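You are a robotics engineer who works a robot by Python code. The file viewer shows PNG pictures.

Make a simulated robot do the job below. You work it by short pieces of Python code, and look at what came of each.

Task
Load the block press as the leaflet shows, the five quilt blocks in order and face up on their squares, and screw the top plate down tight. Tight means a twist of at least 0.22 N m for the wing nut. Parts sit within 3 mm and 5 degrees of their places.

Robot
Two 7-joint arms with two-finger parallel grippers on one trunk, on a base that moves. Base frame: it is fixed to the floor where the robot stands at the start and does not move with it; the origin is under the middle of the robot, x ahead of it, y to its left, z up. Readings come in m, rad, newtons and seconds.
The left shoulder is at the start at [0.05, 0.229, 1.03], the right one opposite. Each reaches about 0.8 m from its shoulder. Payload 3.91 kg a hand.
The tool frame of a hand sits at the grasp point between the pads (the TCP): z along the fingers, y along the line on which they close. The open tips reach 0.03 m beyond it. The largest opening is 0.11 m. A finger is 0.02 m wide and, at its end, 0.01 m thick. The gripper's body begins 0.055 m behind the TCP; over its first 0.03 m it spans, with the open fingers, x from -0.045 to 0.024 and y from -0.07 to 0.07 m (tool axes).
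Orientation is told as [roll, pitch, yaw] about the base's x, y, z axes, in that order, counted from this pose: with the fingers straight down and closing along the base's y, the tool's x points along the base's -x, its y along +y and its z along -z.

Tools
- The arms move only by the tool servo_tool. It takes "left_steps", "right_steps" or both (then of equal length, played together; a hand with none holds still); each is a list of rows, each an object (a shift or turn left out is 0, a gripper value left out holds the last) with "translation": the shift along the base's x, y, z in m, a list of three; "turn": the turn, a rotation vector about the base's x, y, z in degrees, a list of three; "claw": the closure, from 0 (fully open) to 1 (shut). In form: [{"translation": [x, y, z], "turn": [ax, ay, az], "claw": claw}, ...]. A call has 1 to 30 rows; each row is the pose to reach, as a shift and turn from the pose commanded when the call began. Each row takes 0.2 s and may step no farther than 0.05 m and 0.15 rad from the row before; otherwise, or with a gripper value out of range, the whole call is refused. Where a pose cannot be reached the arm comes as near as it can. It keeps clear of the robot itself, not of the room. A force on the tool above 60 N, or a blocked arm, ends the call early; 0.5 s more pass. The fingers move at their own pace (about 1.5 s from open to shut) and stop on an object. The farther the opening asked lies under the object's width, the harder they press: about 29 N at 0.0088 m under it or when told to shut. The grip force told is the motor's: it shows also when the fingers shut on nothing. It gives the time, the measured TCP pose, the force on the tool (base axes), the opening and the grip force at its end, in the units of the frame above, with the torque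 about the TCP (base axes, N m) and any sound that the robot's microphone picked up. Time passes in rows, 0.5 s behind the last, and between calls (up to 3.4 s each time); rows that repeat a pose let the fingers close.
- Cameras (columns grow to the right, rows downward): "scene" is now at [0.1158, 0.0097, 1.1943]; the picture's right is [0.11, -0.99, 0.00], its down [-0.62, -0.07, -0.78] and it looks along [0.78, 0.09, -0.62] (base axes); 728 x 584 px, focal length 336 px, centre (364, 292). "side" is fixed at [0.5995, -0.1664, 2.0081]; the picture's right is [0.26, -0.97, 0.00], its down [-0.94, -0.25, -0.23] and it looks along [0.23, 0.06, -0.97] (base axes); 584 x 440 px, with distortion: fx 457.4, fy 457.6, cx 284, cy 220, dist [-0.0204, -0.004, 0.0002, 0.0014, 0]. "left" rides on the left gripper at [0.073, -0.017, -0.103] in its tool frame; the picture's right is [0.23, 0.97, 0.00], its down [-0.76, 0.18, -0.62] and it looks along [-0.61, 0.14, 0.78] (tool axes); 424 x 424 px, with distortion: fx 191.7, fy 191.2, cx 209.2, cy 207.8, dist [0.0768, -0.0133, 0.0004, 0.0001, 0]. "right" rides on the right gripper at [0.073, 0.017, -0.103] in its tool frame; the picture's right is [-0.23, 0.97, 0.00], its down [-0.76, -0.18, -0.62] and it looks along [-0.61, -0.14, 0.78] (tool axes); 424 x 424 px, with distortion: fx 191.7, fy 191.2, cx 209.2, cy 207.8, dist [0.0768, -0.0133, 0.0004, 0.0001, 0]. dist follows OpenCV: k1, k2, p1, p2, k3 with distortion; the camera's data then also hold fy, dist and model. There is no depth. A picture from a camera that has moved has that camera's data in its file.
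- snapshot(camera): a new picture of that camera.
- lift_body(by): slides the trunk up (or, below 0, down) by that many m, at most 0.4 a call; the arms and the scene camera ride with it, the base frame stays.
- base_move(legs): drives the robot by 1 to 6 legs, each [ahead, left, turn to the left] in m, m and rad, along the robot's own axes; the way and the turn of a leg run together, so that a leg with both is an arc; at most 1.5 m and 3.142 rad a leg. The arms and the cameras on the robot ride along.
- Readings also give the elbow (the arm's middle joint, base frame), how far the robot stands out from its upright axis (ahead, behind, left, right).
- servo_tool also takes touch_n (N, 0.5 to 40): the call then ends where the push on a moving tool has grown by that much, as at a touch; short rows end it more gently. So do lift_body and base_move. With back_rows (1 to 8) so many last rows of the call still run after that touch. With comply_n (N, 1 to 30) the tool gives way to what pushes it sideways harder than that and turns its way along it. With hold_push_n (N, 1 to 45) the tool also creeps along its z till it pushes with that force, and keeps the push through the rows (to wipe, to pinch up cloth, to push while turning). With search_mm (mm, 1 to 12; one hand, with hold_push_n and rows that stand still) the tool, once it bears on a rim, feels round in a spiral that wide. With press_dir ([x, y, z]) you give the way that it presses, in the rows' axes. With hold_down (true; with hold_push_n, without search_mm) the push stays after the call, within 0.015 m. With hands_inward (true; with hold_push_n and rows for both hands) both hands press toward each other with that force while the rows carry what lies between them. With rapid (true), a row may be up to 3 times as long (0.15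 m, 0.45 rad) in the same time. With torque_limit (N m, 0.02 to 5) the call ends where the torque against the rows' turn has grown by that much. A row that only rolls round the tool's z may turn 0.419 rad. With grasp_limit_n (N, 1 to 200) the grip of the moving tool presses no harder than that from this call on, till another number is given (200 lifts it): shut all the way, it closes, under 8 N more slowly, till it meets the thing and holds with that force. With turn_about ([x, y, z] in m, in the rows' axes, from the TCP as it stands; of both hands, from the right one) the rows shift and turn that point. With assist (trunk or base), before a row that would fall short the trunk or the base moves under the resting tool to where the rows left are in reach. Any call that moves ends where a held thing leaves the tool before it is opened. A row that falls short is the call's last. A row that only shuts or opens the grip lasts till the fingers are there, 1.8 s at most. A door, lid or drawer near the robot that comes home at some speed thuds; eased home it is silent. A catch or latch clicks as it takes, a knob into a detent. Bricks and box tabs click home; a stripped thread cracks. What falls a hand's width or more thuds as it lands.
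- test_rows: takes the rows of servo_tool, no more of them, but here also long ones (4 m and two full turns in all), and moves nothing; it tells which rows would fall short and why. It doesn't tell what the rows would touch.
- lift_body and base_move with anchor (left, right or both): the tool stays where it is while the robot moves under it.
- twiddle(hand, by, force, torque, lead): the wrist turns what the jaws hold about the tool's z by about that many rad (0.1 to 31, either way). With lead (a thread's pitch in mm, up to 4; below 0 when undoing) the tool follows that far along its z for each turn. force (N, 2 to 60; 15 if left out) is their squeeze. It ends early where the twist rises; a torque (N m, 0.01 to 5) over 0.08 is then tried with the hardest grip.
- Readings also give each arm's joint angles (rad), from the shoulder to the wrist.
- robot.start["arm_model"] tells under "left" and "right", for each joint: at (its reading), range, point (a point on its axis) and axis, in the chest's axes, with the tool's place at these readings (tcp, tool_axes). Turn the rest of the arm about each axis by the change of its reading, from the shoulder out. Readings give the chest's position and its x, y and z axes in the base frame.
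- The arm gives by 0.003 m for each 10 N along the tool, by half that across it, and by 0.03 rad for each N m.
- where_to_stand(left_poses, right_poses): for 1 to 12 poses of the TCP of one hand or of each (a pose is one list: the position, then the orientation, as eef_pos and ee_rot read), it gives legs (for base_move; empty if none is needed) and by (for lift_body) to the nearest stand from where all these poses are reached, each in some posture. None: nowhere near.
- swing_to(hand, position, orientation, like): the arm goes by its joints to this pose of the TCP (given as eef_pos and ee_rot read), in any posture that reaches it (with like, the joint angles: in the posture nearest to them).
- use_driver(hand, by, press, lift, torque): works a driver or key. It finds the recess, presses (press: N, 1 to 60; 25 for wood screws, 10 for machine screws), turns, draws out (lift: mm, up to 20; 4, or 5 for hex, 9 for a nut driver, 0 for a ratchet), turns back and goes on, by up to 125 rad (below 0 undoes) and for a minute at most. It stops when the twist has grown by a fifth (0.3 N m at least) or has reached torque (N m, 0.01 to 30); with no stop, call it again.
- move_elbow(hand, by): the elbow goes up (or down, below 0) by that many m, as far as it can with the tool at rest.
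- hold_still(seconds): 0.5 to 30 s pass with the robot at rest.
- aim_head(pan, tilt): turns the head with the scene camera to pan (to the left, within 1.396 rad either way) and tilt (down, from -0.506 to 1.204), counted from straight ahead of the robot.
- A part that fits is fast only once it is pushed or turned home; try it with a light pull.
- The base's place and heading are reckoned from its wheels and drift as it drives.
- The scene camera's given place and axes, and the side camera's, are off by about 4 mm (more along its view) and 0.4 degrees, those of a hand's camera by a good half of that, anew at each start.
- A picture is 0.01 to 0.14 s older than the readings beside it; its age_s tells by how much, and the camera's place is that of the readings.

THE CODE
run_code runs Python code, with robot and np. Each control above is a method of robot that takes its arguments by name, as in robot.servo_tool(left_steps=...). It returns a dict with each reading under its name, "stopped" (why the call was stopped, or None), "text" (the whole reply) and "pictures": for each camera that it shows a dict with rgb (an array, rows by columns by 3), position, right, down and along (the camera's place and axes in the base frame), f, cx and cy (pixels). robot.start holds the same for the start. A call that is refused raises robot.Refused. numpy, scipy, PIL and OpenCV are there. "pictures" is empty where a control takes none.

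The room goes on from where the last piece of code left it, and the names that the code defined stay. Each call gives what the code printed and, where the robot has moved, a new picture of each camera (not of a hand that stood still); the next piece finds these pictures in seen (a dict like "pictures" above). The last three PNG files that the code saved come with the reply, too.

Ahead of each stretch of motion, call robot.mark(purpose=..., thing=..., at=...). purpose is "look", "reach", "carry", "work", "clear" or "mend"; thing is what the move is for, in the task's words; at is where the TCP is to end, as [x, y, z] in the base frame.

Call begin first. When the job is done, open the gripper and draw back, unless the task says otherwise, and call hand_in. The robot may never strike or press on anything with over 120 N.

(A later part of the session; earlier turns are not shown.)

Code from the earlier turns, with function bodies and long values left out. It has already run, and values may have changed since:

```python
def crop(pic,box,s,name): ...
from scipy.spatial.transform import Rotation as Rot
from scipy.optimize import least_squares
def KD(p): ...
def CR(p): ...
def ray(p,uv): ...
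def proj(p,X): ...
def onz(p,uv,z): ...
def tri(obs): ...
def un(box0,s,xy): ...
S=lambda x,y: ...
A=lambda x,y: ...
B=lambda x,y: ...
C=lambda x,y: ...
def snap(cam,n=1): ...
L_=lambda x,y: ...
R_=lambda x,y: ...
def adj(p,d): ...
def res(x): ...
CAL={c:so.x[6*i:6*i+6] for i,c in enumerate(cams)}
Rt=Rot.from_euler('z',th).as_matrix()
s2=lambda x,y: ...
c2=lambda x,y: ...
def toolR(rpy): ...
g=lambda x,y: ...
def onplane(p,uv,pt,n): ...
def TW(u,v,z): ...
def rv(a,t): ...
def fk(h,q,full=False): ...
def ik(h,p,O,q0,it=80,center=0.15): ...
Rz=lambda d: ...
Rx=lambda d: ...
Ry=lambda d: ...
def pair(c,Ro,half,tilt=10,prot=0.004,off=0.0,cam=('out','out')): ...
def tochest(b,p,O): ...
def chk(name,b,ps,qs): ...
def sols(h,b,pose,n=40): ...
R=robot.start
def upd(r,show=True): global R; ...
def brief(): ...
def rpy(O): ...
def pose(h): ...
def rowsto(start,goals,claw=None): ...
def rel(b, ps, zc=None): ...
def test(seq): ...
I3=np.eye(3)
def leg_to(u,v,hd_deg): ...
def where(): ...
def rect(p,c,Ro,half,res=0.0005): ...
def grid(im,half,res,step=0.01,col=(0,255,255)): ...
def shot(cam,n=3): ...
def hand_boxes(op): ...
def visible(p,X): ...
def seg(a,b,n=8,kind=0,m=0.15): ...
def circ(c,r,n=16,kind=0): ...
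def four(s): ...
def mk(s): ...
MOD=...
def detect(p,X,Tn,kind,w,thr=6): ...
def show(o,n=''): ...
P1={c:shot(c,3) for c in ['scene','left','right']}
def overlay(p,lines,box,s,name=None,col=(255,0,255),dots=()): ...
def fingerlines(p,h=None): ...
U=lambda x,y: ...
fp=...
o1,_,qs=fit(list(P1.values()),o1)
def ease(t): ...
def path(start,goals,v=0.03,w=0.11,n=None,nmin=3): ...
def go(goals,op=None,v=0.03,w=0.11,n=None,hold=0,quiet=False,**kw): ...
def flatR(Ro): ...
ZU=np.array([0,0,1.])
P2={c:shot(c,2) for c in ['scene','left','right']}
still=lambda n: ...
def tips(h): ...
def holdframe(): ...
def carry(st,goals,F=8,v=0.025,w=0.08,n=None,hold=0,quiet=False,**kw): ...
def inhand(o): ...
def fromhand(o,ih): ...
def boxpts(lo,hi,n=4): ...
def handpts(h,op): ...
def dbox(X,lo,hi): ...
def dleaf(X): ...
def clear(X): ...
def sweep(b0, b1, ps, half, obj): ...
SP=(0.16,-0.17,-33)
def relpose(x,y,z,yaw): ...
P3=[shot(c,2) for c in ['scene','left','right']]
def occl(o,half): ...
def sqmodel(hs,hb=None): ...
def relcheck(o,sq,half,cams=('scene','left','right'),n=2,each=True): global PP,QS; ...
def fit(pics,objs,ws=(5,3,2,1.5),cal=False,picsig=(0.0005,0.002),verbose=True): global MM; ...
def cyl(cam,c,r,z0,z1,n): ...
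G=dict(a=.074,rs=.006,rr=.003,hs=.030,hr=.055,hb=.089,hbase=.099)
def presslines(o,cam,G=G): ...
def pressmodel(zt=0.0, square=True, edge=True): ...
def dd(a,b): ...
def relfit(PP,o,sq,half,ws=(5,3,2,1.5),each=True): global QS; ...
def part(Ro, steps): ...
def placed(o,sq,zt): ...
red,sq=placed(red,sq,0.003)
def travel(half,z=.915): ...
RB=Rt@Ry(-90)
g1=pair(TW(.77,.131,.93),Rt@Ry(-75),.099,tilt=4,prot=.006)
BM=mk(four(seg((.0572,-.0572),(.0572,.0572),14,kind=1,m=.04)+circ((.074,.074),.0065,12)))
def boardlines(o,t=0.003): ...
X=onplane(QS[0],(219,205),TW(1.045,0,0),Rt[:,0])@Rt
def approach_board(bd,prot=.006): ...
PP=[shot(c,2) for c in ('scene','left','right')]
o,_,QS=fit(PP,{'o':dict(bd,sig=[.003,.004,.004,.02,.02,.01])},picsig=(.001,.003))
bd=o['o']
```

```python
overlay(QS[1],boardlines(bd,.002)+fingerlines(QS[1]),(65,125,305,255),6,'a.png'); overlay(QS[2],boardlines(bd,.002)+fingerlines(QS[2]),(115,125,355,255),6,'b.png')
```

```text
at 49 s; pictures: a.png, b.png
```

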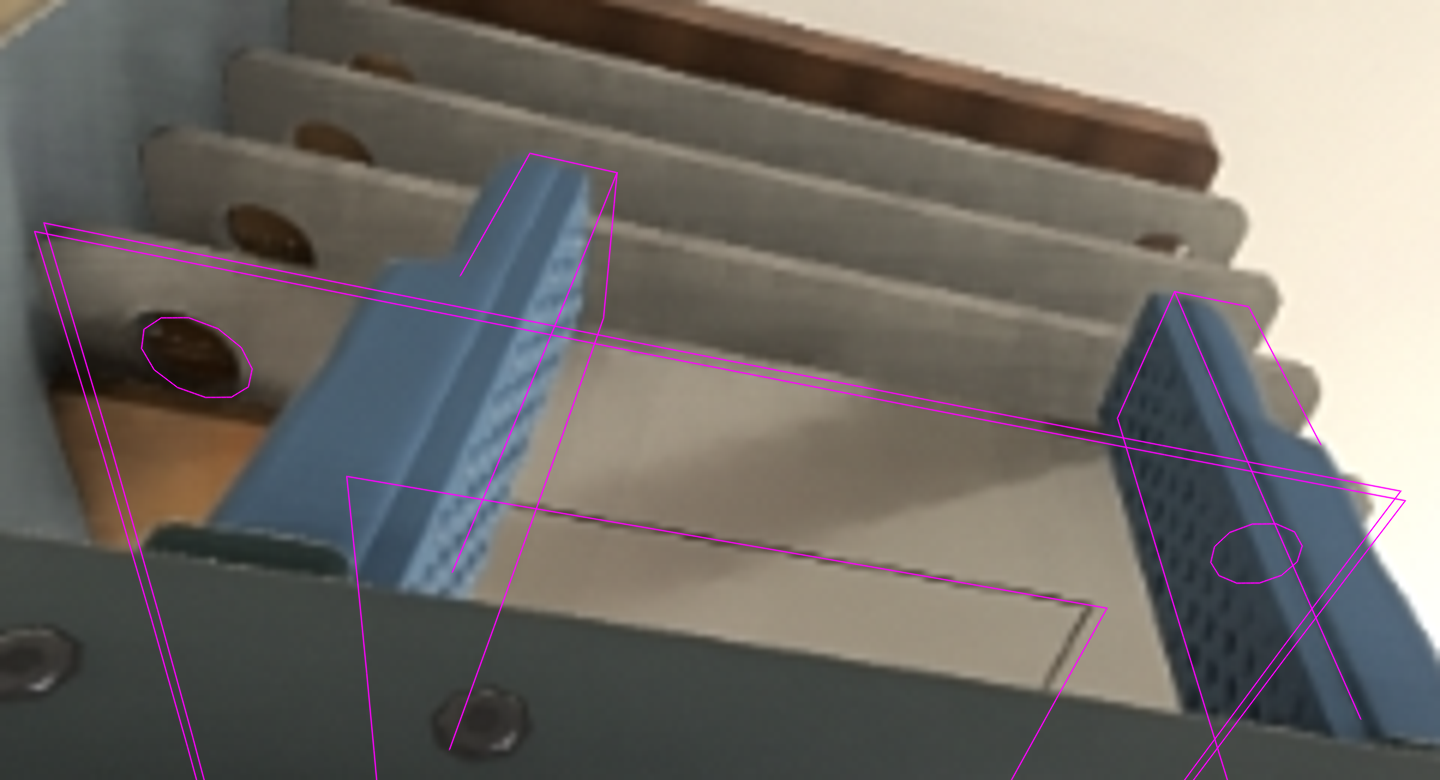

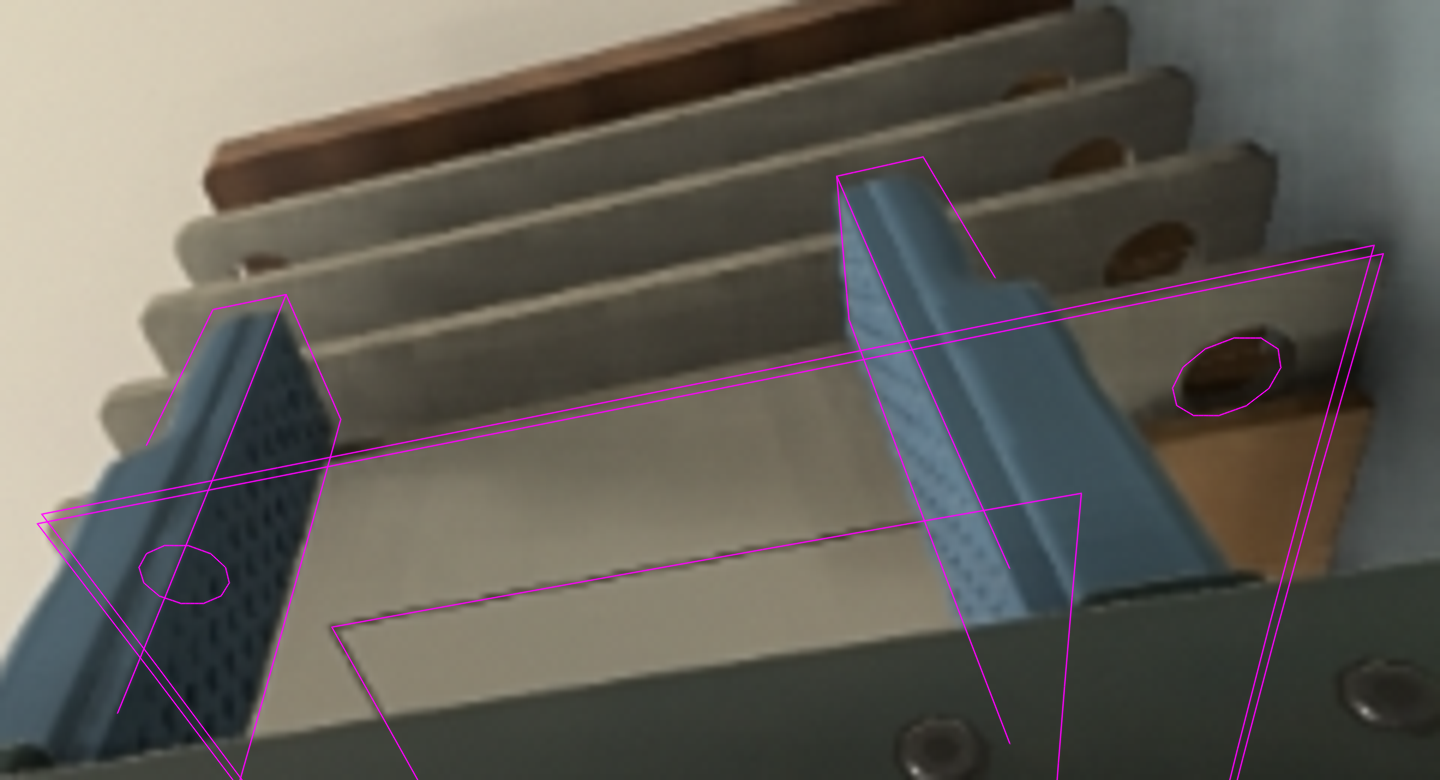

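```python
allp=[P1['left'],P1['right'],P2['left'],P2['right']]+[p for p in P3+PP if p['cam']!='scene']
for h in ('left','right'):
    for p in allp:
        if p['cam']==h:
            (t,O),op=p['hands'][h]; M=O.T@CR(p)
            print(h,((p['position']-t)@O*1000).round(1),np.degrees(Rot.from_matrix(M).as_rotvec()).round(2))
for h in ('left','right'):
    q=np.array(R[h+'_joint angles']); p,O=fk(h,q); Cx=np.array(R['chest axes']).T
    print(h,'fk-reading',((Cx@p+R['chest position']-pose(h)[0])@Rt*1000).round(1))
    print([ (snap(h)['position']) for i in range(3)], seen[h]['position'])
```

```text
left [  74.3  -16.4 -101.4] [-32.42 -25.75  73.72]
left [  73.3  -18.  -102.8] [-32.46 -25.72  73.77]
left [  72.5  -14.8 -102.8] [-32.45 -25.82  73.78]
left [  73.6  -19.8 -100.7] [-32.49 -25.78  73.81]
right [  72.7   18.6 -101.2] [-27.26 -34.64  98.81]
right [  73.5   18.2 -101.7] [-27.33 -34.55  98.6 ]
right [  73.    17.1 -101.9] [-27.47 -34.51  98.73]
right [  73.    17.9 -103.1] [-27.34 -34.63  98.77]
left fk-reading [ 0.3  0.1 -1.8]
[array([0.6289, 0.4936, 0.8704]), array([0.6289, 0.4936, 0.8704]), array([0.6289, 0.4936, 0.8704])] [0.6289 0.4936 0.8704]
right fk-reading [ 0.5 -0.  -0.1]
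[array([0.7189, 0.135 , 0.8693]), array([0.7189, 0.135 , 0.8693]), array([0.7189, 0.135 , 0.8693])] [0.7189 0.135  0.8693]
at 49 s; pictures: none, as the robot has not moved
```

```python
MT={'left':np.array([.073,-.017,-.1028]),'right':np.array([.073,.017,-.1028])}
def orth(M): U_,S_,V_=np.linalg.svd(M); return U_@V_
MR={h:orth(sum(p['hands'][h][0][1].T@CR(p) for p in allp if p['cam']==h)) for h in MT}
print(MR)
def camtool(p,h): O=CR(p)@MR[h].T; return p['position']-O@MT[h],O
_pc={}
def pose(h):
    if _pc.get(h,(None,))[0] is not R:
        _pc[h]=(R,camtool(robot.snapshot(camera=h)['pictures'][h],h))
    t,O=_pc[h][1]; return t.copy(),O.copy()
def refresh(ps):
    for p in ps:
        for q in ps:
            if q['cam'] in MT: p['hands'][q['cam']]=(camtool(q,q['cam']),p['hands'][q['cam']][1])
refresh(list(P1.values())); refresh(list(P2.values())); refresh(P3); refresh(PP)
U2=lambda x,y: un((65,125),6,(x,y)); U3=lambda x,y: un((115,125),6,(x,y))
def fingerfit(h):
    X=[];uv=[]
    for (a,s),u in fp[h]: X.append([a,s*.0551,.03]); uv.append(u)
    X=np.array(X); uv=np.array(uv); p=P1[h]; t,O=camtool(p,h)
    f=lambda d: np.r_[(proj(adj(p,d),t+X@O.T)-uv).ravel()/0.5,(d-np.r_[0,0,0,CAL[h][3:]])/np.array([.0022,.0022,.003,.001,.001,.001])]
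    s=least_squares(f,CAL[h],x_scale=.002); print(h,s.x,s.fun[:8]*.5); return s.x
for h in MT: CAL[h]=fingerfit(h)
o1,nc,qs=fit(list(P1.values())+list(P2.values()),{k:o1[k] for k in ('red','blue','green','pink')},cal=True,picsig=(.0002,.001)); print(nc)
for n in o1: show(o1[n],n)
```

```text
{'left': array([[ 0.2272, -0.7622, -0.6062],
       [ 0.9738,  0.1779,  0.1413],
       [ 0.0001, -0.6224,  0.7827]]), 'right': array([[-0.2272, -0.7617, -0.6068],
       [ 0.9738, -0.177 , -0.1425],
       [ 0.0011, -0.6233,  0.782 ]])}
left [ 0.0009  0.0002  0.0019 -0.0045 -0.0005  0.0028] [ 0.1631 -0.166   0.0318 -0.2047  0.0751 -0.1464 -0.2719  0.5994]
right [ 0.0004 -0.001   0.0021 -0.0013  0.0002 -0.0016] [ 0.1474 -0.1021  0.0296  0.1206  0.527  -0.4043 -0.7336  0.3987]
  fit: s/red:72@0.13 s/blue:72@0.04 s/green:60@0.06 s/pink:60@0.22 l/red:72@0.05 l/blue:68@0.09 l/green:54@0.11 l/pink:54@0.14 r/red:72@0.05 r/blue:59@0.09 r/green:60@0.10 r/pink:59@0.30 s/red:72@0.13 s/blue:72@0.05 s/green:59@0.05 s/pink:59@0.22 l/red:38@0.07 l/blue:21@0.06 r/red:38@0.07 r/blue:23@0.10 r/green:43@0.14 r/pink:11@0.10
{'left': array([ 0.0002,  0.0012,  0.0006, -0.0054, -0.0013,  0.0022]), 'right': array([ 0.0008,  0.0011,  0.0001,  0.0023, -0.0014,  0.001 ]), 'scene': array([ 0.0002,  0.0043,  0.0063, -0.0026,  0.0007,  0.0026])}
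red c(table) [0.7555 0.162  0.7991] rpy(table,deg) [ 0.02  0.04 -0.39]
blue c(table) [0.6178 0.1625 0.7995] rpy(table,deg) [-0.04 -0.   -0.39]
green c(table) [0.7574 0.0187 0.7989] rpy(table,deg) [ 0.02  0.05 -0.32]
pink c(table) [0.6252 0.0176 0.7995] rpy(table,deg) [-0.02 -0.01 -0.37]
at 49 s; pictures: none, as the robot has not moved
```

```python
CAL['scene']=nc['scene']
for h in MT: CAL[h]=np.r_[0,0,0,(CAL[h][3:]+nc[h][3:])/2]; CAL[h]=fingerfit(h)
def toolfit(PP,QS):
    o={}
    for p,q in zip(PP,QS):
        if p['cam'] in MT:
            p0=adj(p,CAL[p['cam']]); Tm=CR(q)@CR(p0).T; t,O=camtool(p,p['cam'])
            o[p['cam']]=(q['position']+Tm@(t-p0['position']),Tm@O)
    return o
def tipsin(o,PP,QS,op=None):
    tf=toolfit(PP,QS); out={}
    for h,(t,O) in tf.items():
        w=R[h+'_opening']/2+.005
        out[h]=np.array([(t+O@np.array([-.01,s*w,.03])-o['c'])@o['R'] for s in (1,-1)])
        print('   tips',h,(out[h]*1000).round(1).tolist())
    return out
BM=mk(four(seg((.0572,-.0572),(.0572,.0572),14,kind=1,m=.04)+circ((.074,.074),.0067,12)))
PP=[shot(c,2) for c in ('scene','left','right')]
o,_,QS=fit(PP,{'o':dict(bd,model=BM,sig=[.003,.004,.004,.02,.02,.01])},picsig=(.001,.003)); bd=o['o']; print(bd['c']@Rt); tp=tipsin(bd,PP,QS)
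overlay(QS[1],boardlines(bd,.002),(65,125,305,255),6,'a.png'); overlay(QS[2],boardlines(bd,.002),(115,125,355,255),6,'b.png')
```

```text
left [ 0.001   0.0002  0.0019 -0.005  -0.0009  0.0027] [ 0.1574 -0.1585  0.0367 -0.2069  0.0774 -0.1489 -0.2701  0.5922]
right [ 0.0005 -0.0008  0.0022  0.0005 -0.0005 -0.0004] [ 0.1641  0.0129  0.0634  0.2395  0.4778 -0.5163 -0.7258  0.313 ]
  fit: s/o:65@0.11 l/o:12@0.12 r/o:12@0.03
[0.8568 0.1255 0.877 ]
   tips left [[50.1, 91.2, -2.2], [-30.2, 91.2, -1.8]]
   tips right [[-31.8, -93.0, -1.5], [48.3, -93.0, -2.6]]
at 49 s; pictures: a.png, b.png
```

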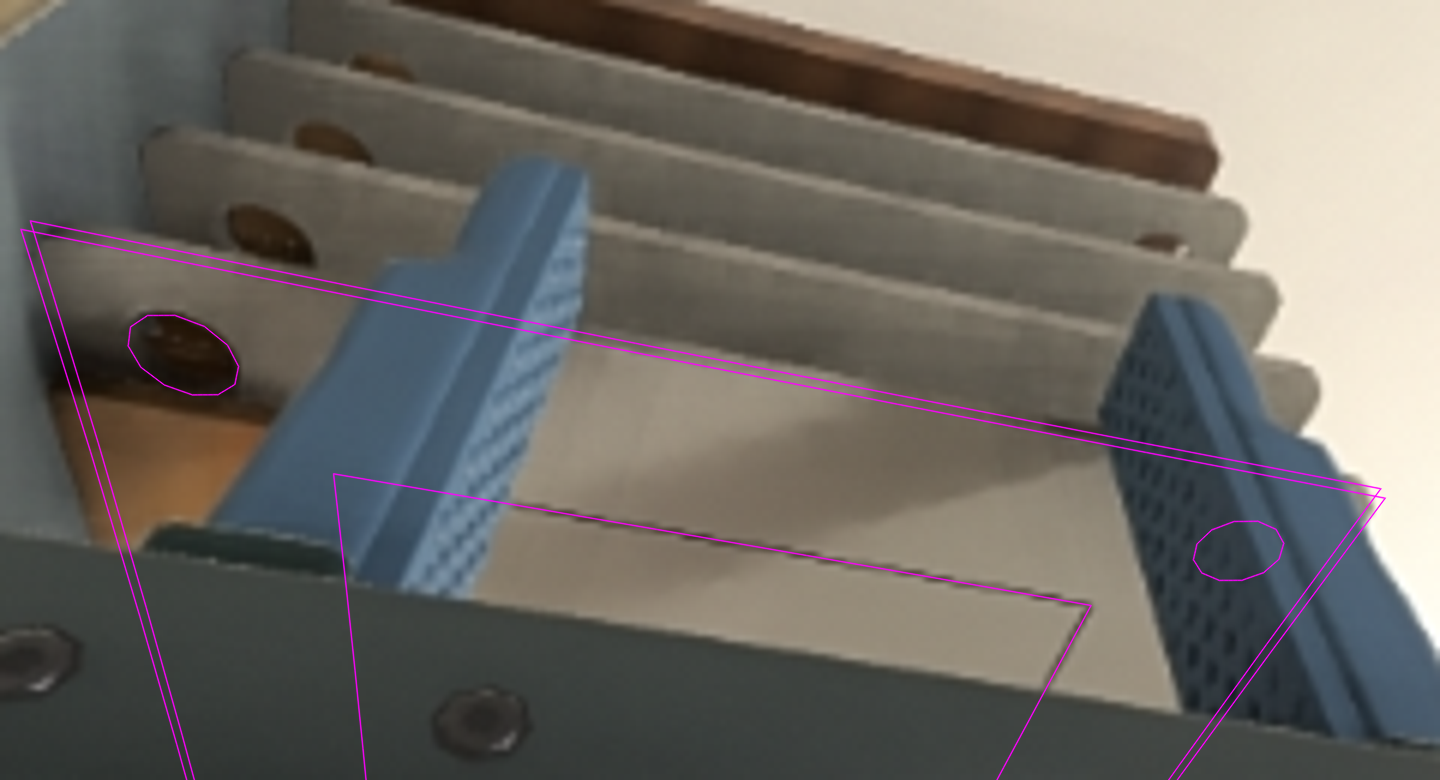

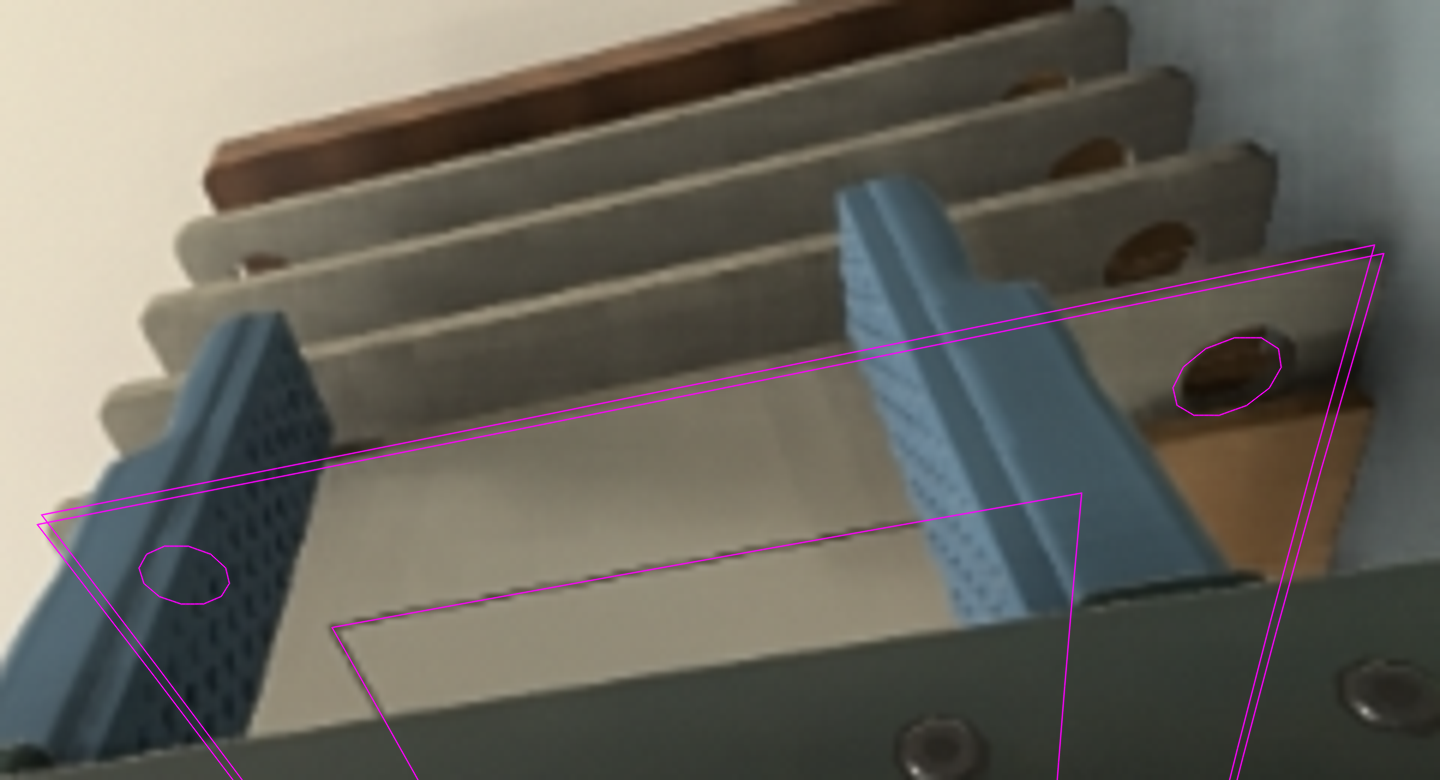

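```python
n_=bd['R'][:,2]
go([{'left':(pose('left')[0]-n_*.0045-ZU*.006,pose('left')[1]),'right':(pose('right')[0]-n_*.0045-ZU*.004+bd['R'][:,1]*.0015,pose('right')[1])}],op=0.04,n=3,quiet=True)
robot.mark(purpose='carry',thing='first board',at=list(TW(.77,-.35,.83)))
upd(robot.servo_tool(left_steps=still(5),right_steps=still(5),hands_inward=True,hold_push_n=10))
PP=[shot(c,2) for c in ('scene','left','right')]
bd['mask']=lambda q,X:(X[:,2]>.822)|(np.abs((X-bd['c'])@bd['R'][:,1])>.066)
o,_,QS=fit(PP,{'o':dict(bd,sig=[.003,.004,.004,.02,.02,.01])},picsig=(.001,.003)); bd=o['o']; print(bd['c']@Rt); tp=tipsin(bd,PP,QS); ih=inhand(bd)
overlay(QS[1],boardlines(bd,.002),(65,125,305,255),6,'a.png'); overlay(QS[2],boardlines(bd,.002),(115,125,355,255),6,'b.png')
```

```text
miss left [-0.5  0.8 -0.9] [ 0.    0.05 -0.01]
   miss right [ 0.5 -0.8  0.2] [0.01 0.04 0.01]
t 51.5 stopped None base [0.1377, 0.1745, 0.252] chest z 1.0356
  left [0.7477 0.438  0.8809] [ 1.565  0.003 -1.377] F [-3.9, 9.2, 1.0] T [-0.09, 0.07, 0.24] op 0.0401 0.5 
      q [1.278, 0.517, -1.655, 1.578, -0.382, -1.058, 0.251] elb [0.3557, 0.6102, 0.9553]
  right [0.7999 0.2408 0.8828] [-1.558  0.001  1.874] F [2.4, -10.1, 0.4] T [-0.02, 0.04, -0.24] op 0.0395 0.1 
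      q [1.614, 0.403, -2.126, 1.566, -0.204, -1.15, 0.59] elb [0.5497, -0.0635, 1.0374]
  extra: []
  fit: s/o:68@0.11 l/o:22@0.16 r/o:21@0.15
[0.8568 0.1263 0.8767]
   tips left [[29.2, 88.7, -5.9], [-20.9, 88.9, -5.7]]
   tips right [[-19.1, -90.3, -6.7], [30.4, -90.4, -7.3]]
   in hand: mm [-4.8  0.7  6.6] deg [-0.42 -0.49 -0.31]
at 52 s; pictures: scene, right, left, side, a.png, b.png
```

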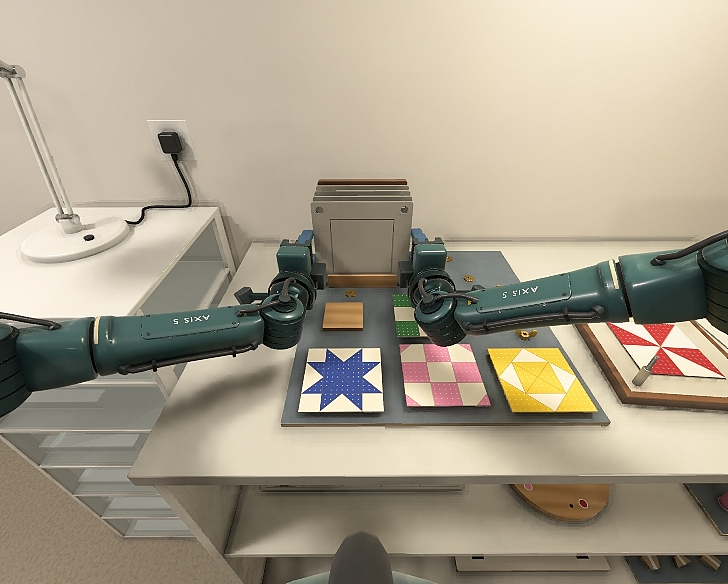

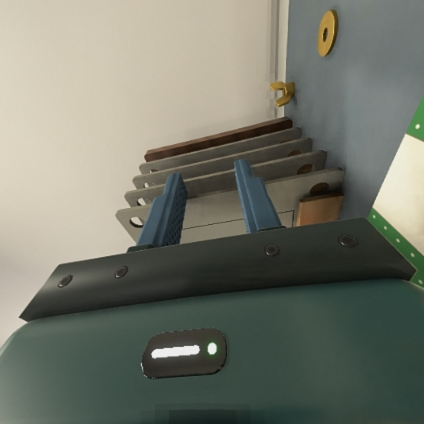

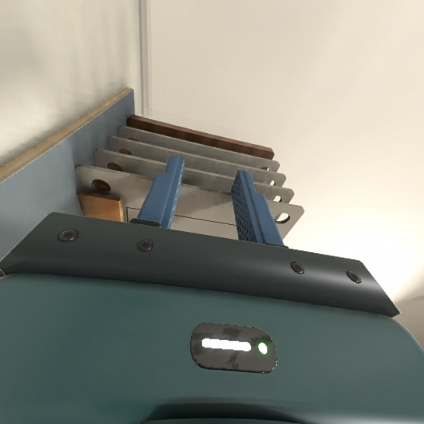

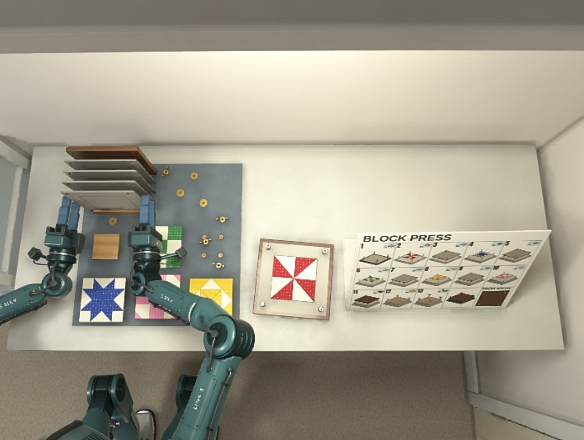

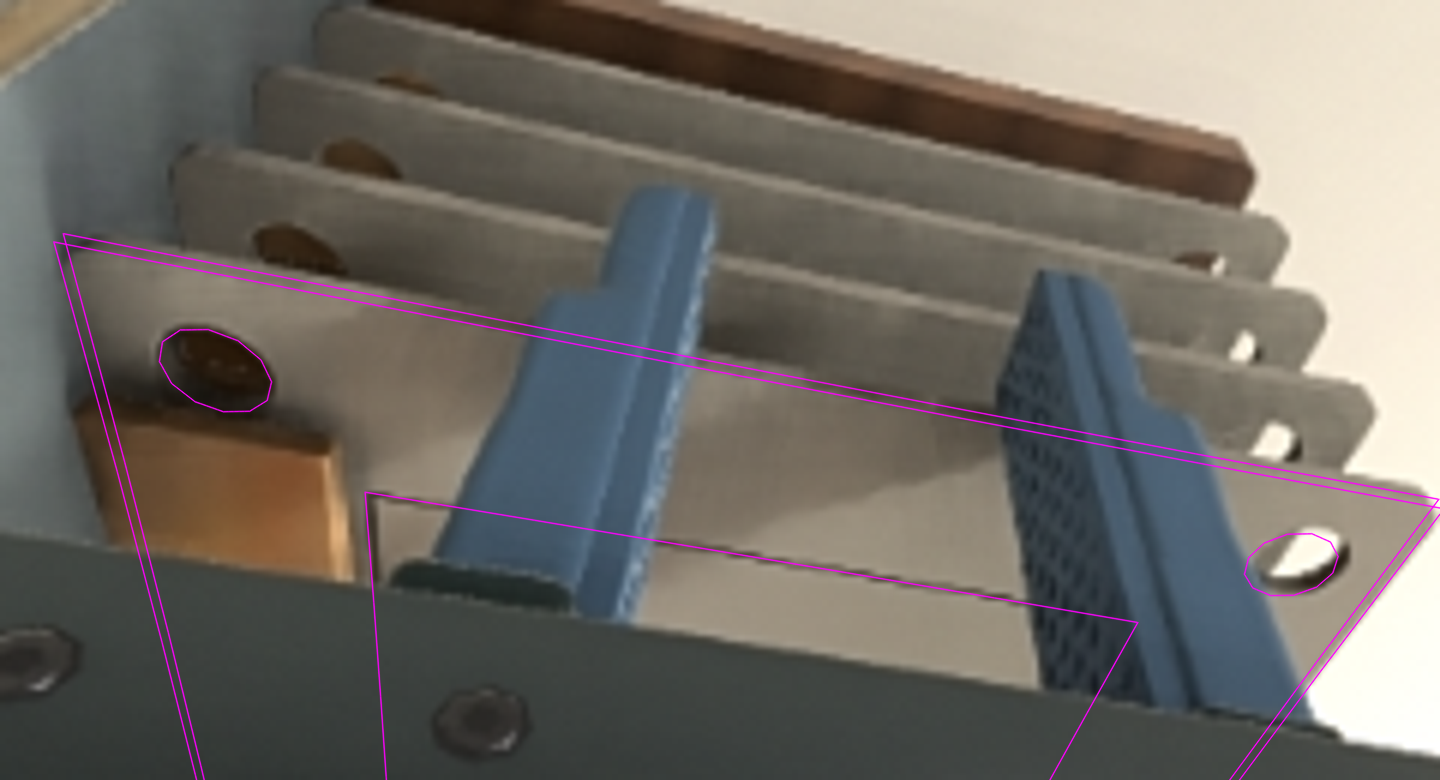

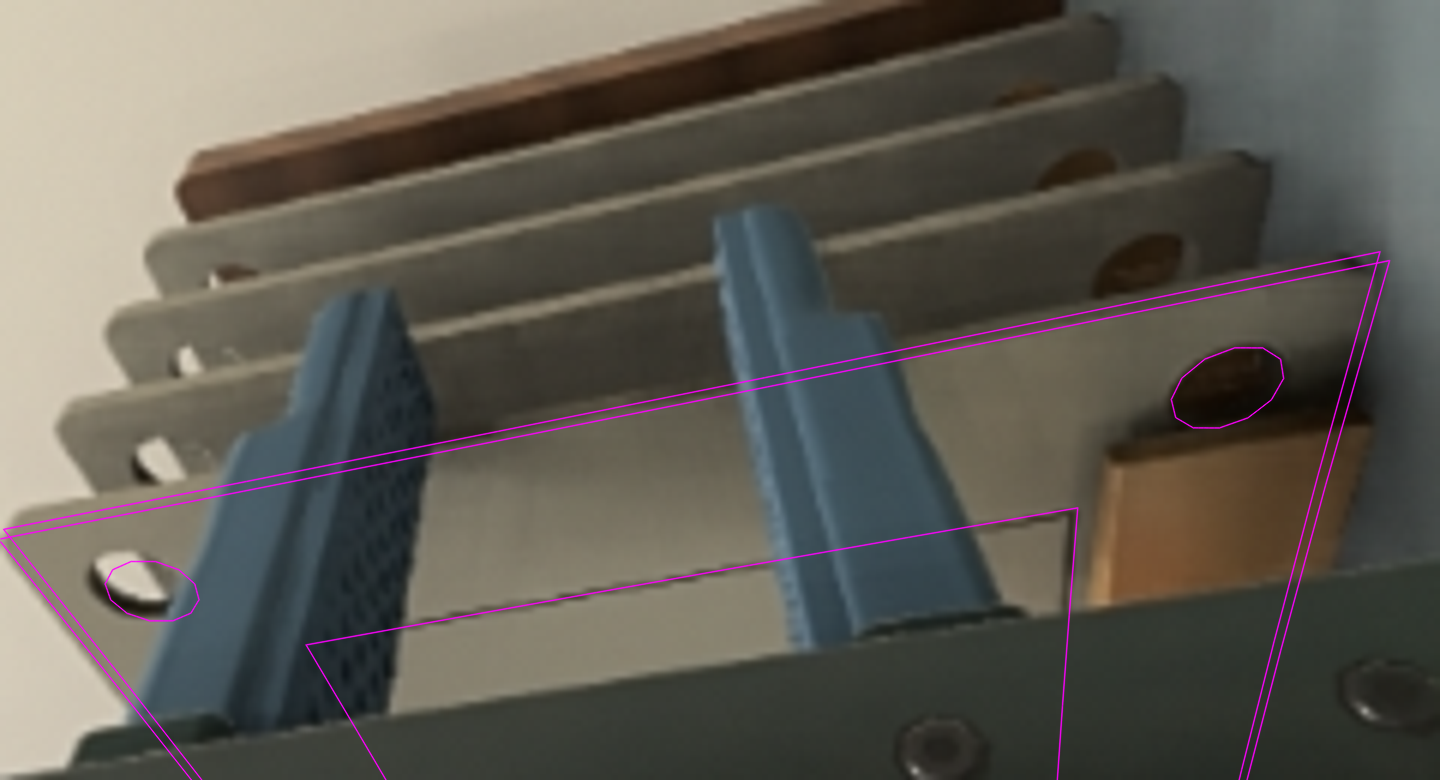

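```python
carry((bd['c'],bd['R']),[(bd['c']+bd['R'][:,0]*.048,bd['R'])],F=10,v=0.01)
PP=[shot(c,2) for c in ('scene','left','right')]
bd=dict(fromhand(bd,ih),mask=None,sig=[.003,.004,.004,.02,.02,.01])
def boardmodel(hs=.0572,a=.075,r=.0067): return mk(four(seg((hs,-hs),(hs,hs),24,kind=1,m=.03)+circ((a,a),r,16)))
for hs,a in ((.0572,.074),(.0572,.075),(.0575,.075),(.0572,.0755)):
    o,_,QS=fit(PP,{'o':dict(bd,model=boardmodel(hs,a))},picsig=(.001,.003)); print(hs,a,o['o']['c']@Rt,np.mean(np.minimum(np.abs(np.concatenate([r for m,r in MM])),1)))
    tipsin(o['o'],PP,QS)
```

```text
t 53.4 stopped None base [0.1377, 0.1745, 0.252] chest z 1.0356
  left [0.7488 0.4374 0.9281] [ 1.566  0.004 -1.373] F [-3.0, 9.7, 0.1] T [-0.12, 0.03, 0.24] op 0.0401 0.0 
      q [1.349, 0.541, -1.607, 1.641, -0.271, -1.07, 0.148] elb [0.357, 0.6184, 0.9746]
  right [0.7992 0.2431 0.9306] [-1.56  -0.004  1.875] F [2.7, -9.4, -1.2] T [-0.03, 0.0, -0.24] op 0.0395 0.1 
      q [1.698, 0.442, -2.079, 1.63, -0.12, -1.127, 0.506] elb [0.5478, -0.0742, 1.0638]
  extra: []
  fit: s/o:122@0.11 l/o:36@0.13 r/o:38@0.12
0.0572 0.074 [0.8579 0.1263 0.9248] 0.21995105946640217
   tips left [[28.9, 88.5, -6.1], [-21.2, 88.5, -6.1]]
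   tips right [[-19.6, -89.3, -7.6], [29.9, -89.3, -8.0]]
  fit: s/o:123@0.11 l/o:39@0.11 r/o:39@0.11
0.0572 0.075 [0.8591 0.1264 0.9252] 0.18310251442568953
   tips left [[28.2, 89.7, -5.0], [-21.9, 89.7, -5.4]]
   tips right [[-20.1, -91.0, -6.4], [29.4, -90.9, -6.4]]
  fit: s/o:122@0.13 l/o:40@0.08 r/o:41@0.10
0.0575 0.075 [0.8593 0.1263 0.9251] 0.17231402424459322
   tips left [[28.2, 89.9, -5.0], [-21.9, 89.9, -5.3]]
   tips right [[-20.1, -90.9, -6.5], [29.4, -90.8, -6.6]]
  fit: s/o:123@0.09 l/o:42@0.21 r/o:38@0.20
0.0572 0.0755 [0.86   0.1265 0.9253] 0.2384356441267532
   tips left [[28.0, 90.6, -4.3], [-22.1, 90.6, -4.7]]
   tips right [[-20.1, -92.1, -5.5], [29.4, -92.0, -5.4]]
at 54 s; pictures: scene, right, left, side
```

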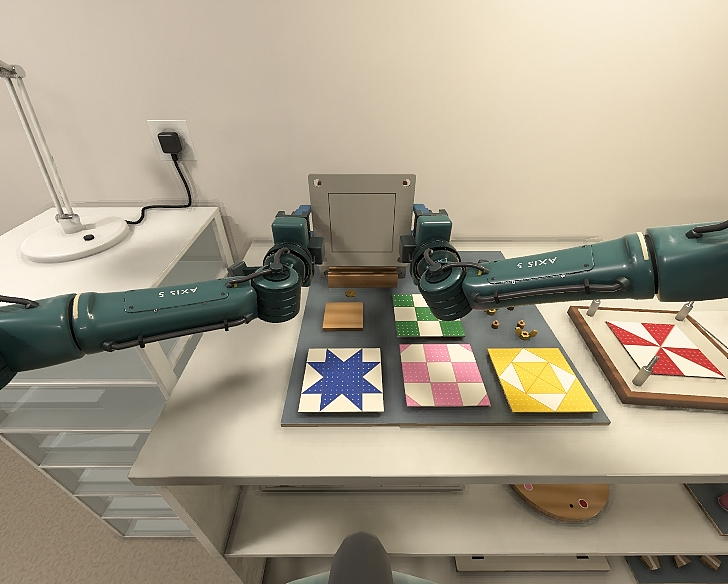

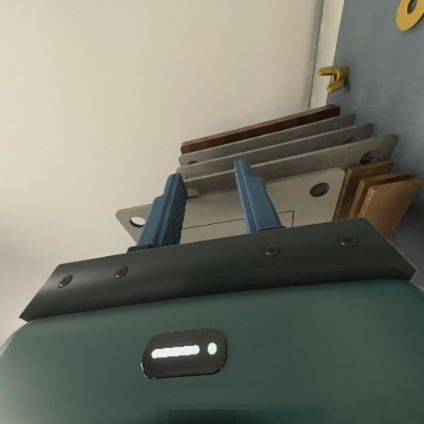

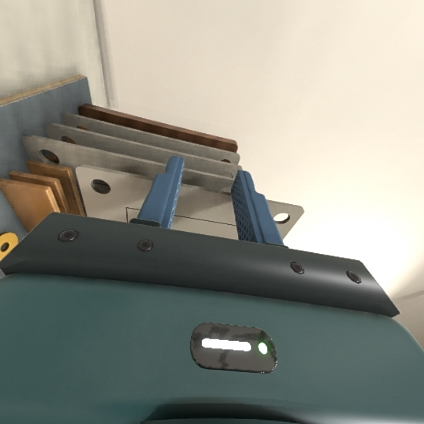

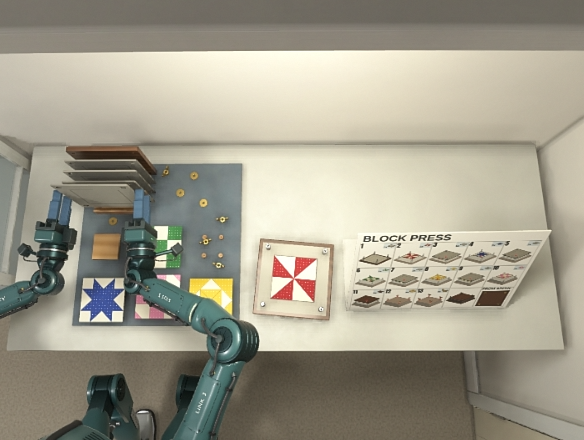

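```python
BM=boardmodel(.0575,.075)
o,_,QS=fit(PP,{'o':dict(bd,model=BM)},picsig=(.001,.003)); bd=o['o']; ih=inhand(bd)
def testcarry(o,goals):
    seq=[]
    for c,Ro in goals:
        Tm=Ro@o['R'].T; seq.append({h:(c+Tm@(pose(h)[0]-o['c']),Tm@pose(h)[1]) for h in ('left','right')})
    return test(seq)['text']
def outgoals(bd):
    return [(bd['c']+Rt@[-.05,0,.005],bd['R']@Ry(15)),relpose(.55,.04,.925,-10)[:1]+(relpose(0,0,0,-10)[1]@Ry(-35),),relpose(.48,.11,.905,-30)]
gs=outgoals(bd)
if 'every row' in testcarry(bd,gs):
    carry((bd['c'],bd['R']),gs,F=10,v=0.02,w=0.07)
    PP=[shot(c,2) for c in ('scene','left','right')]
    o,_,QS=fit(PP,{'o':fromhand(bd,ih)},picsig=(.001,.003)); bd=o['o']; show(bd); ih=inhand(bd); tipsin(bd,PP,QS)
```

```text
fit: s/o:122@0.13 l/o:40@0.08 r/o:41@0.10
   in hand: mm [-4.2  0.5  5.7] deg [-0.21  0.07 -0.63]
every row is in reach
t 60.1 stopped None base [0.1377, 0.1745, 0.252] chest z 1.0356
  left [0.6007 0.4969 0.9315] [ 0.008 -0.05  -1.834] F [3.4, 10.6, -0.2] T [0.22, -0.12, 0.06] op 0.0403 0.4 
      q [1.662, 0.641, -1.436, 1.412, 1.66, -1.747, -1.29] elb [0.3387, 0.6402, 1.066]
  right [0.5505 0.3009 0.9288] [-0.003 -0.057  1.309] F [-4.2, -10.8, -0.4] T [-0.27, 0.12, 0.11] op 0.04 0.9 
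      q [1.82, 0.23, -1.611, 1.604, 1.792, -1.525, 0.311] elb [0.5423, -0.0091, 1.1133]
  extra: []
  fit: s/o:87@0.04 l/o:42@0.09 r/o:40@0.07
 c(table) [0.6573 0.2367 0.9065] rpy(table,deg) [  0.73  -0.73 -30.14]
   in hand: mm [-4.   0.8  6.1] deg [-0.71 -0.44 -0.27]
   tips left [[28.5, 89.7, -5.7], [-21.8, 89.8, -5.5]]
   tips right [[-20.2, -90.8, -6.5], [29.8, -91.0, -7.0]]
at 60 s; pictures: scene, right, left, side
```

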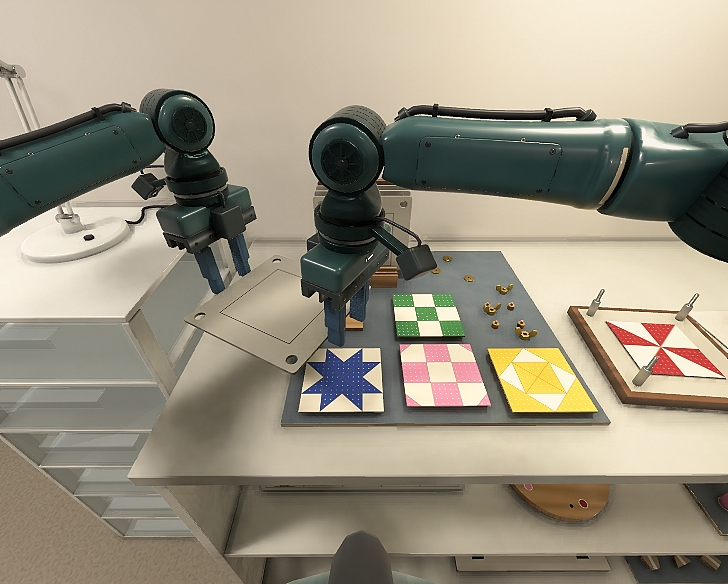

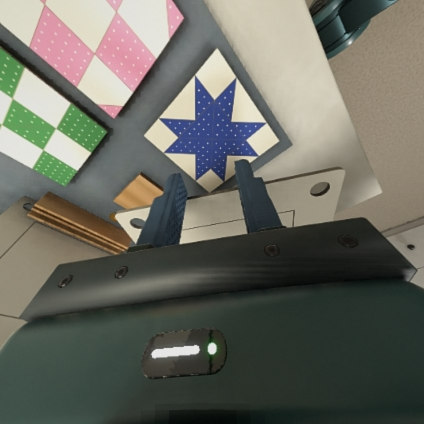

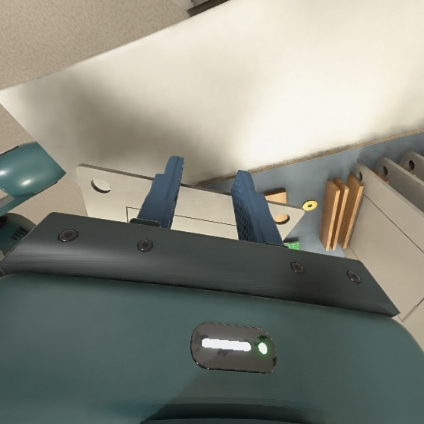

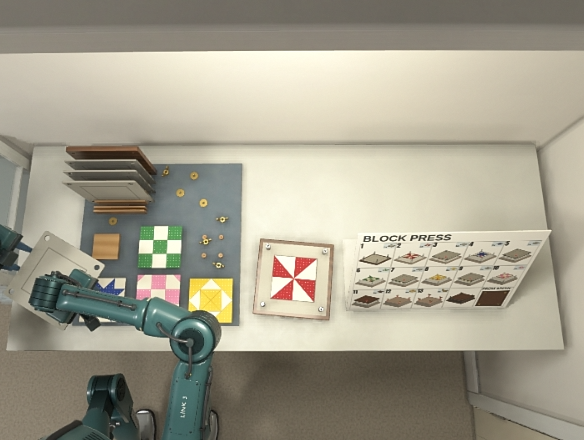

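```python
H_=0.0575
MOD={k:(v[0]*.0575/.05715,v[1],v[2]) for k,v in MOD.items()}
DM=np.eye(3); DT=np.zeros(3)
def TW(u,v,z): return DM@(Rt@np.array([u,v,z]))+DT
def RW(): return DM@Rt
def TT(X): return ((np.array(X)-DT)@DM)@Rt
def setdrift(o,uv,Rtrue):
    global DM,DT
    M=o['R']@(Rt@Rtrue).T; DM=Rz(np.degrees(np.arctan2(M[1,0]-M[0,1],M[0,0]+M[1,1]))); DT=o['c']-DM@Rt@np.array([uv[0],uv[1],0]); DT[2]=0
    print('   drift',(DT*1000).round(1),round(np.degrees(np.arctan2(DM[1,0],DM[0,0])),2))
def leg_to(u,v,hd_deg):
    x,y,hd=R['robot x, y, heading']; g=TW(u,v,0); dth=np.arctan2(RW()[1,0],RW()[0,0])+np.radians(hd_deg)-hd
    d=Rz(-np.degrees(hd))@np.array([g[0]-x,g[1]-y,0]); k=1 if abs(dth)<1e-6 else (dth/2)/np.sin(dth/2)
    d=k*Rz(-np.degrees(dth/2))@d
    return [float(d[0]),float(d[1]),float(dth)]
def where():
    x,y,hd=R['robot x, y, heading']; print('stand (true table frame)',TT([x,y,0])[:2],round(np.degrees(hd-np.arctan2(RW()[1,0],RW()[0,0])),1))
PRESS=(.6690,-.3410); RP=Rz(-95.3); BOARD0=(.8585,.1322)
def pressmodel(zt=0.0,top=None,zb=0.0,rim=True):
    # zt: height of the top face that shows `top` (a block name or 'square'); zb: top of the highest board
    def m(cam):
        s=[]
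        if top=='square': s+=four(seg((H_,-H_,zt),(H_,H_,zt),14,kind=1,m=.04))
        if zb==0: s+=four(seg((.09,-.09),(.09,.09),20,m=.03))
        for sx in (1,-1):
            for sy in (1,-1):
                c=(sx*.075,sy*.075)
                if zb<0.019: s+=cyl(cam,c,.006,zb+.004,.026,5)
                s+=cyl(cam,c,.003,.037,.052,6)
        X,Tn,kd=mk(s)
        if top in MOD: X=np.r_[X,MOD[top][0]+ZU*zt+OFFS.get(top,0)]; Tn=np.r_[Tn,MOD[top][1]]; kd=np.r_[kd,MOD[top][2]]
        return X,Tn,kd
    return m
OFFS={'red':np.array([-.0006,-.0004,0])}
def findobj(pics,o,span=.012,step=.004,w=3):
    # coarse grid search on the count of well matched edge samples
    best=[]
    for a in np.arange(-span,span+1e-9,step):
        for b in np.arange(-span,span+1e-9,step):
            c=o['c']+o['R']@[a,b,0]; sc=0
            for p in pics:
                q=adj(p,CAL[p['cam']]); X,Tn,kd=o['model']((q['position']-c)@o['R']) if callable(o['model']) else o['model']
                W=c+X@o['R'].T; idx,uv,nn=detect(q,W,Tn@o['R'].T,kd,w,thr=10)
                if len(idx):
                    k=o['mask'](q,W[idx]) if o.get('mask') else np.ones(len(idx),bool)
                    sc+=np.exp(-.5*(((proj(q,W[idx])-uv)*nn).sum(1)/1.5)**2)[k].sum()
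            best.append((sc,a,b))
    best.sort(reverse=True); print('   coarse',[(round(s),round(a*1000),round(b*1000)) for s,a,b in best[:3]])
    return dict(o,c=o['c']+o['R']@[best[0][1],best[0][2],0])
setdrift(dict(c=TW(.8590,.1263,0),R=Rt@Rz(-.75)),BOARD0,I3)
upd(robot.base_move(legs=[leg_to(*SP)]))
PP=[shot(c,2) for c in ('scene','left','right')]
o,_,QS=fit(PP,{'o':fromhand(bd,ih)},picsig=(.001,.003)); bd=o['o']; ih=inhand(bd)
sq=dict(model=pressmodel(.003,'red'),c=TW(*PRESS,.800),R=RW()@RP,sig=[.01,.01,.002,.002,.002,.03],mask=occl(bd,.09))
sq=findobj(PP,sq); o,_,QS=fit(PP,{'sq':sq},picsig=(.001,.003)); sq=o['sq']; show(sq); setdrift(sq,PRESS,RP); where()
G.update(a=.075,hb=.09,hbase=.1)
overlay(QS[1],presslines(sq,0),(100,0,380,240),4,'a.png')
```

```text
drift [-2.5  4.9  0. ] -0.75
t 64.8 stopped None base [0.1889, -0.1171, -0.327] chest z 1.0349
  left [ 0.7545 -0.102   0.9314] [ 0.007 -0.049 -2.408] F [8.9, 6.4, -0.1] T [0.15, -0.25, 0.01] op 0.0403 0.7 
      q [1.662, 0.639, -1.438, 1.408, 1.66, -1.747, -1.293] elb [0.6092, 0.1603, 1.0625]
  right [ 0.6066 -0.2394  0.9278] [-0.001 -0.059  0.733] F [-9.4, -7.2, -0.8] T [-0.23, 0.18, 0.12] op 0.04 1.1 
      q [1.819, 0.23, -1.611, 1.604, 1.792, -1.525, 0.312] elb [0.4315, -0.4981, 1.1108]
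  extra: []
  fit: s/o:87@0.03 l/o:38@0.09 r/o:37@0.11
   in hand: mm [-4.1  0.7  6.1] deg [-0.56 -0.44 -0.18]
   coarse [(126, 0, -4), (119, 4, -4), (115, 0, 0)]
  fit: s/sq:60@0.08 l/sq:121@0.08 r/sq:18@0.08
 c(table) [ 0.6606 -0.3465  0.7981] rpy(table,deg) [ -0.04   0.04 -96.13]
   drift [-4.4  3.2  0. ] -0.83
stand (true table frame) [ 0.1575 -0.1644] -33.1
at 65 s; pictures: scene, right, left, side, a.png
```

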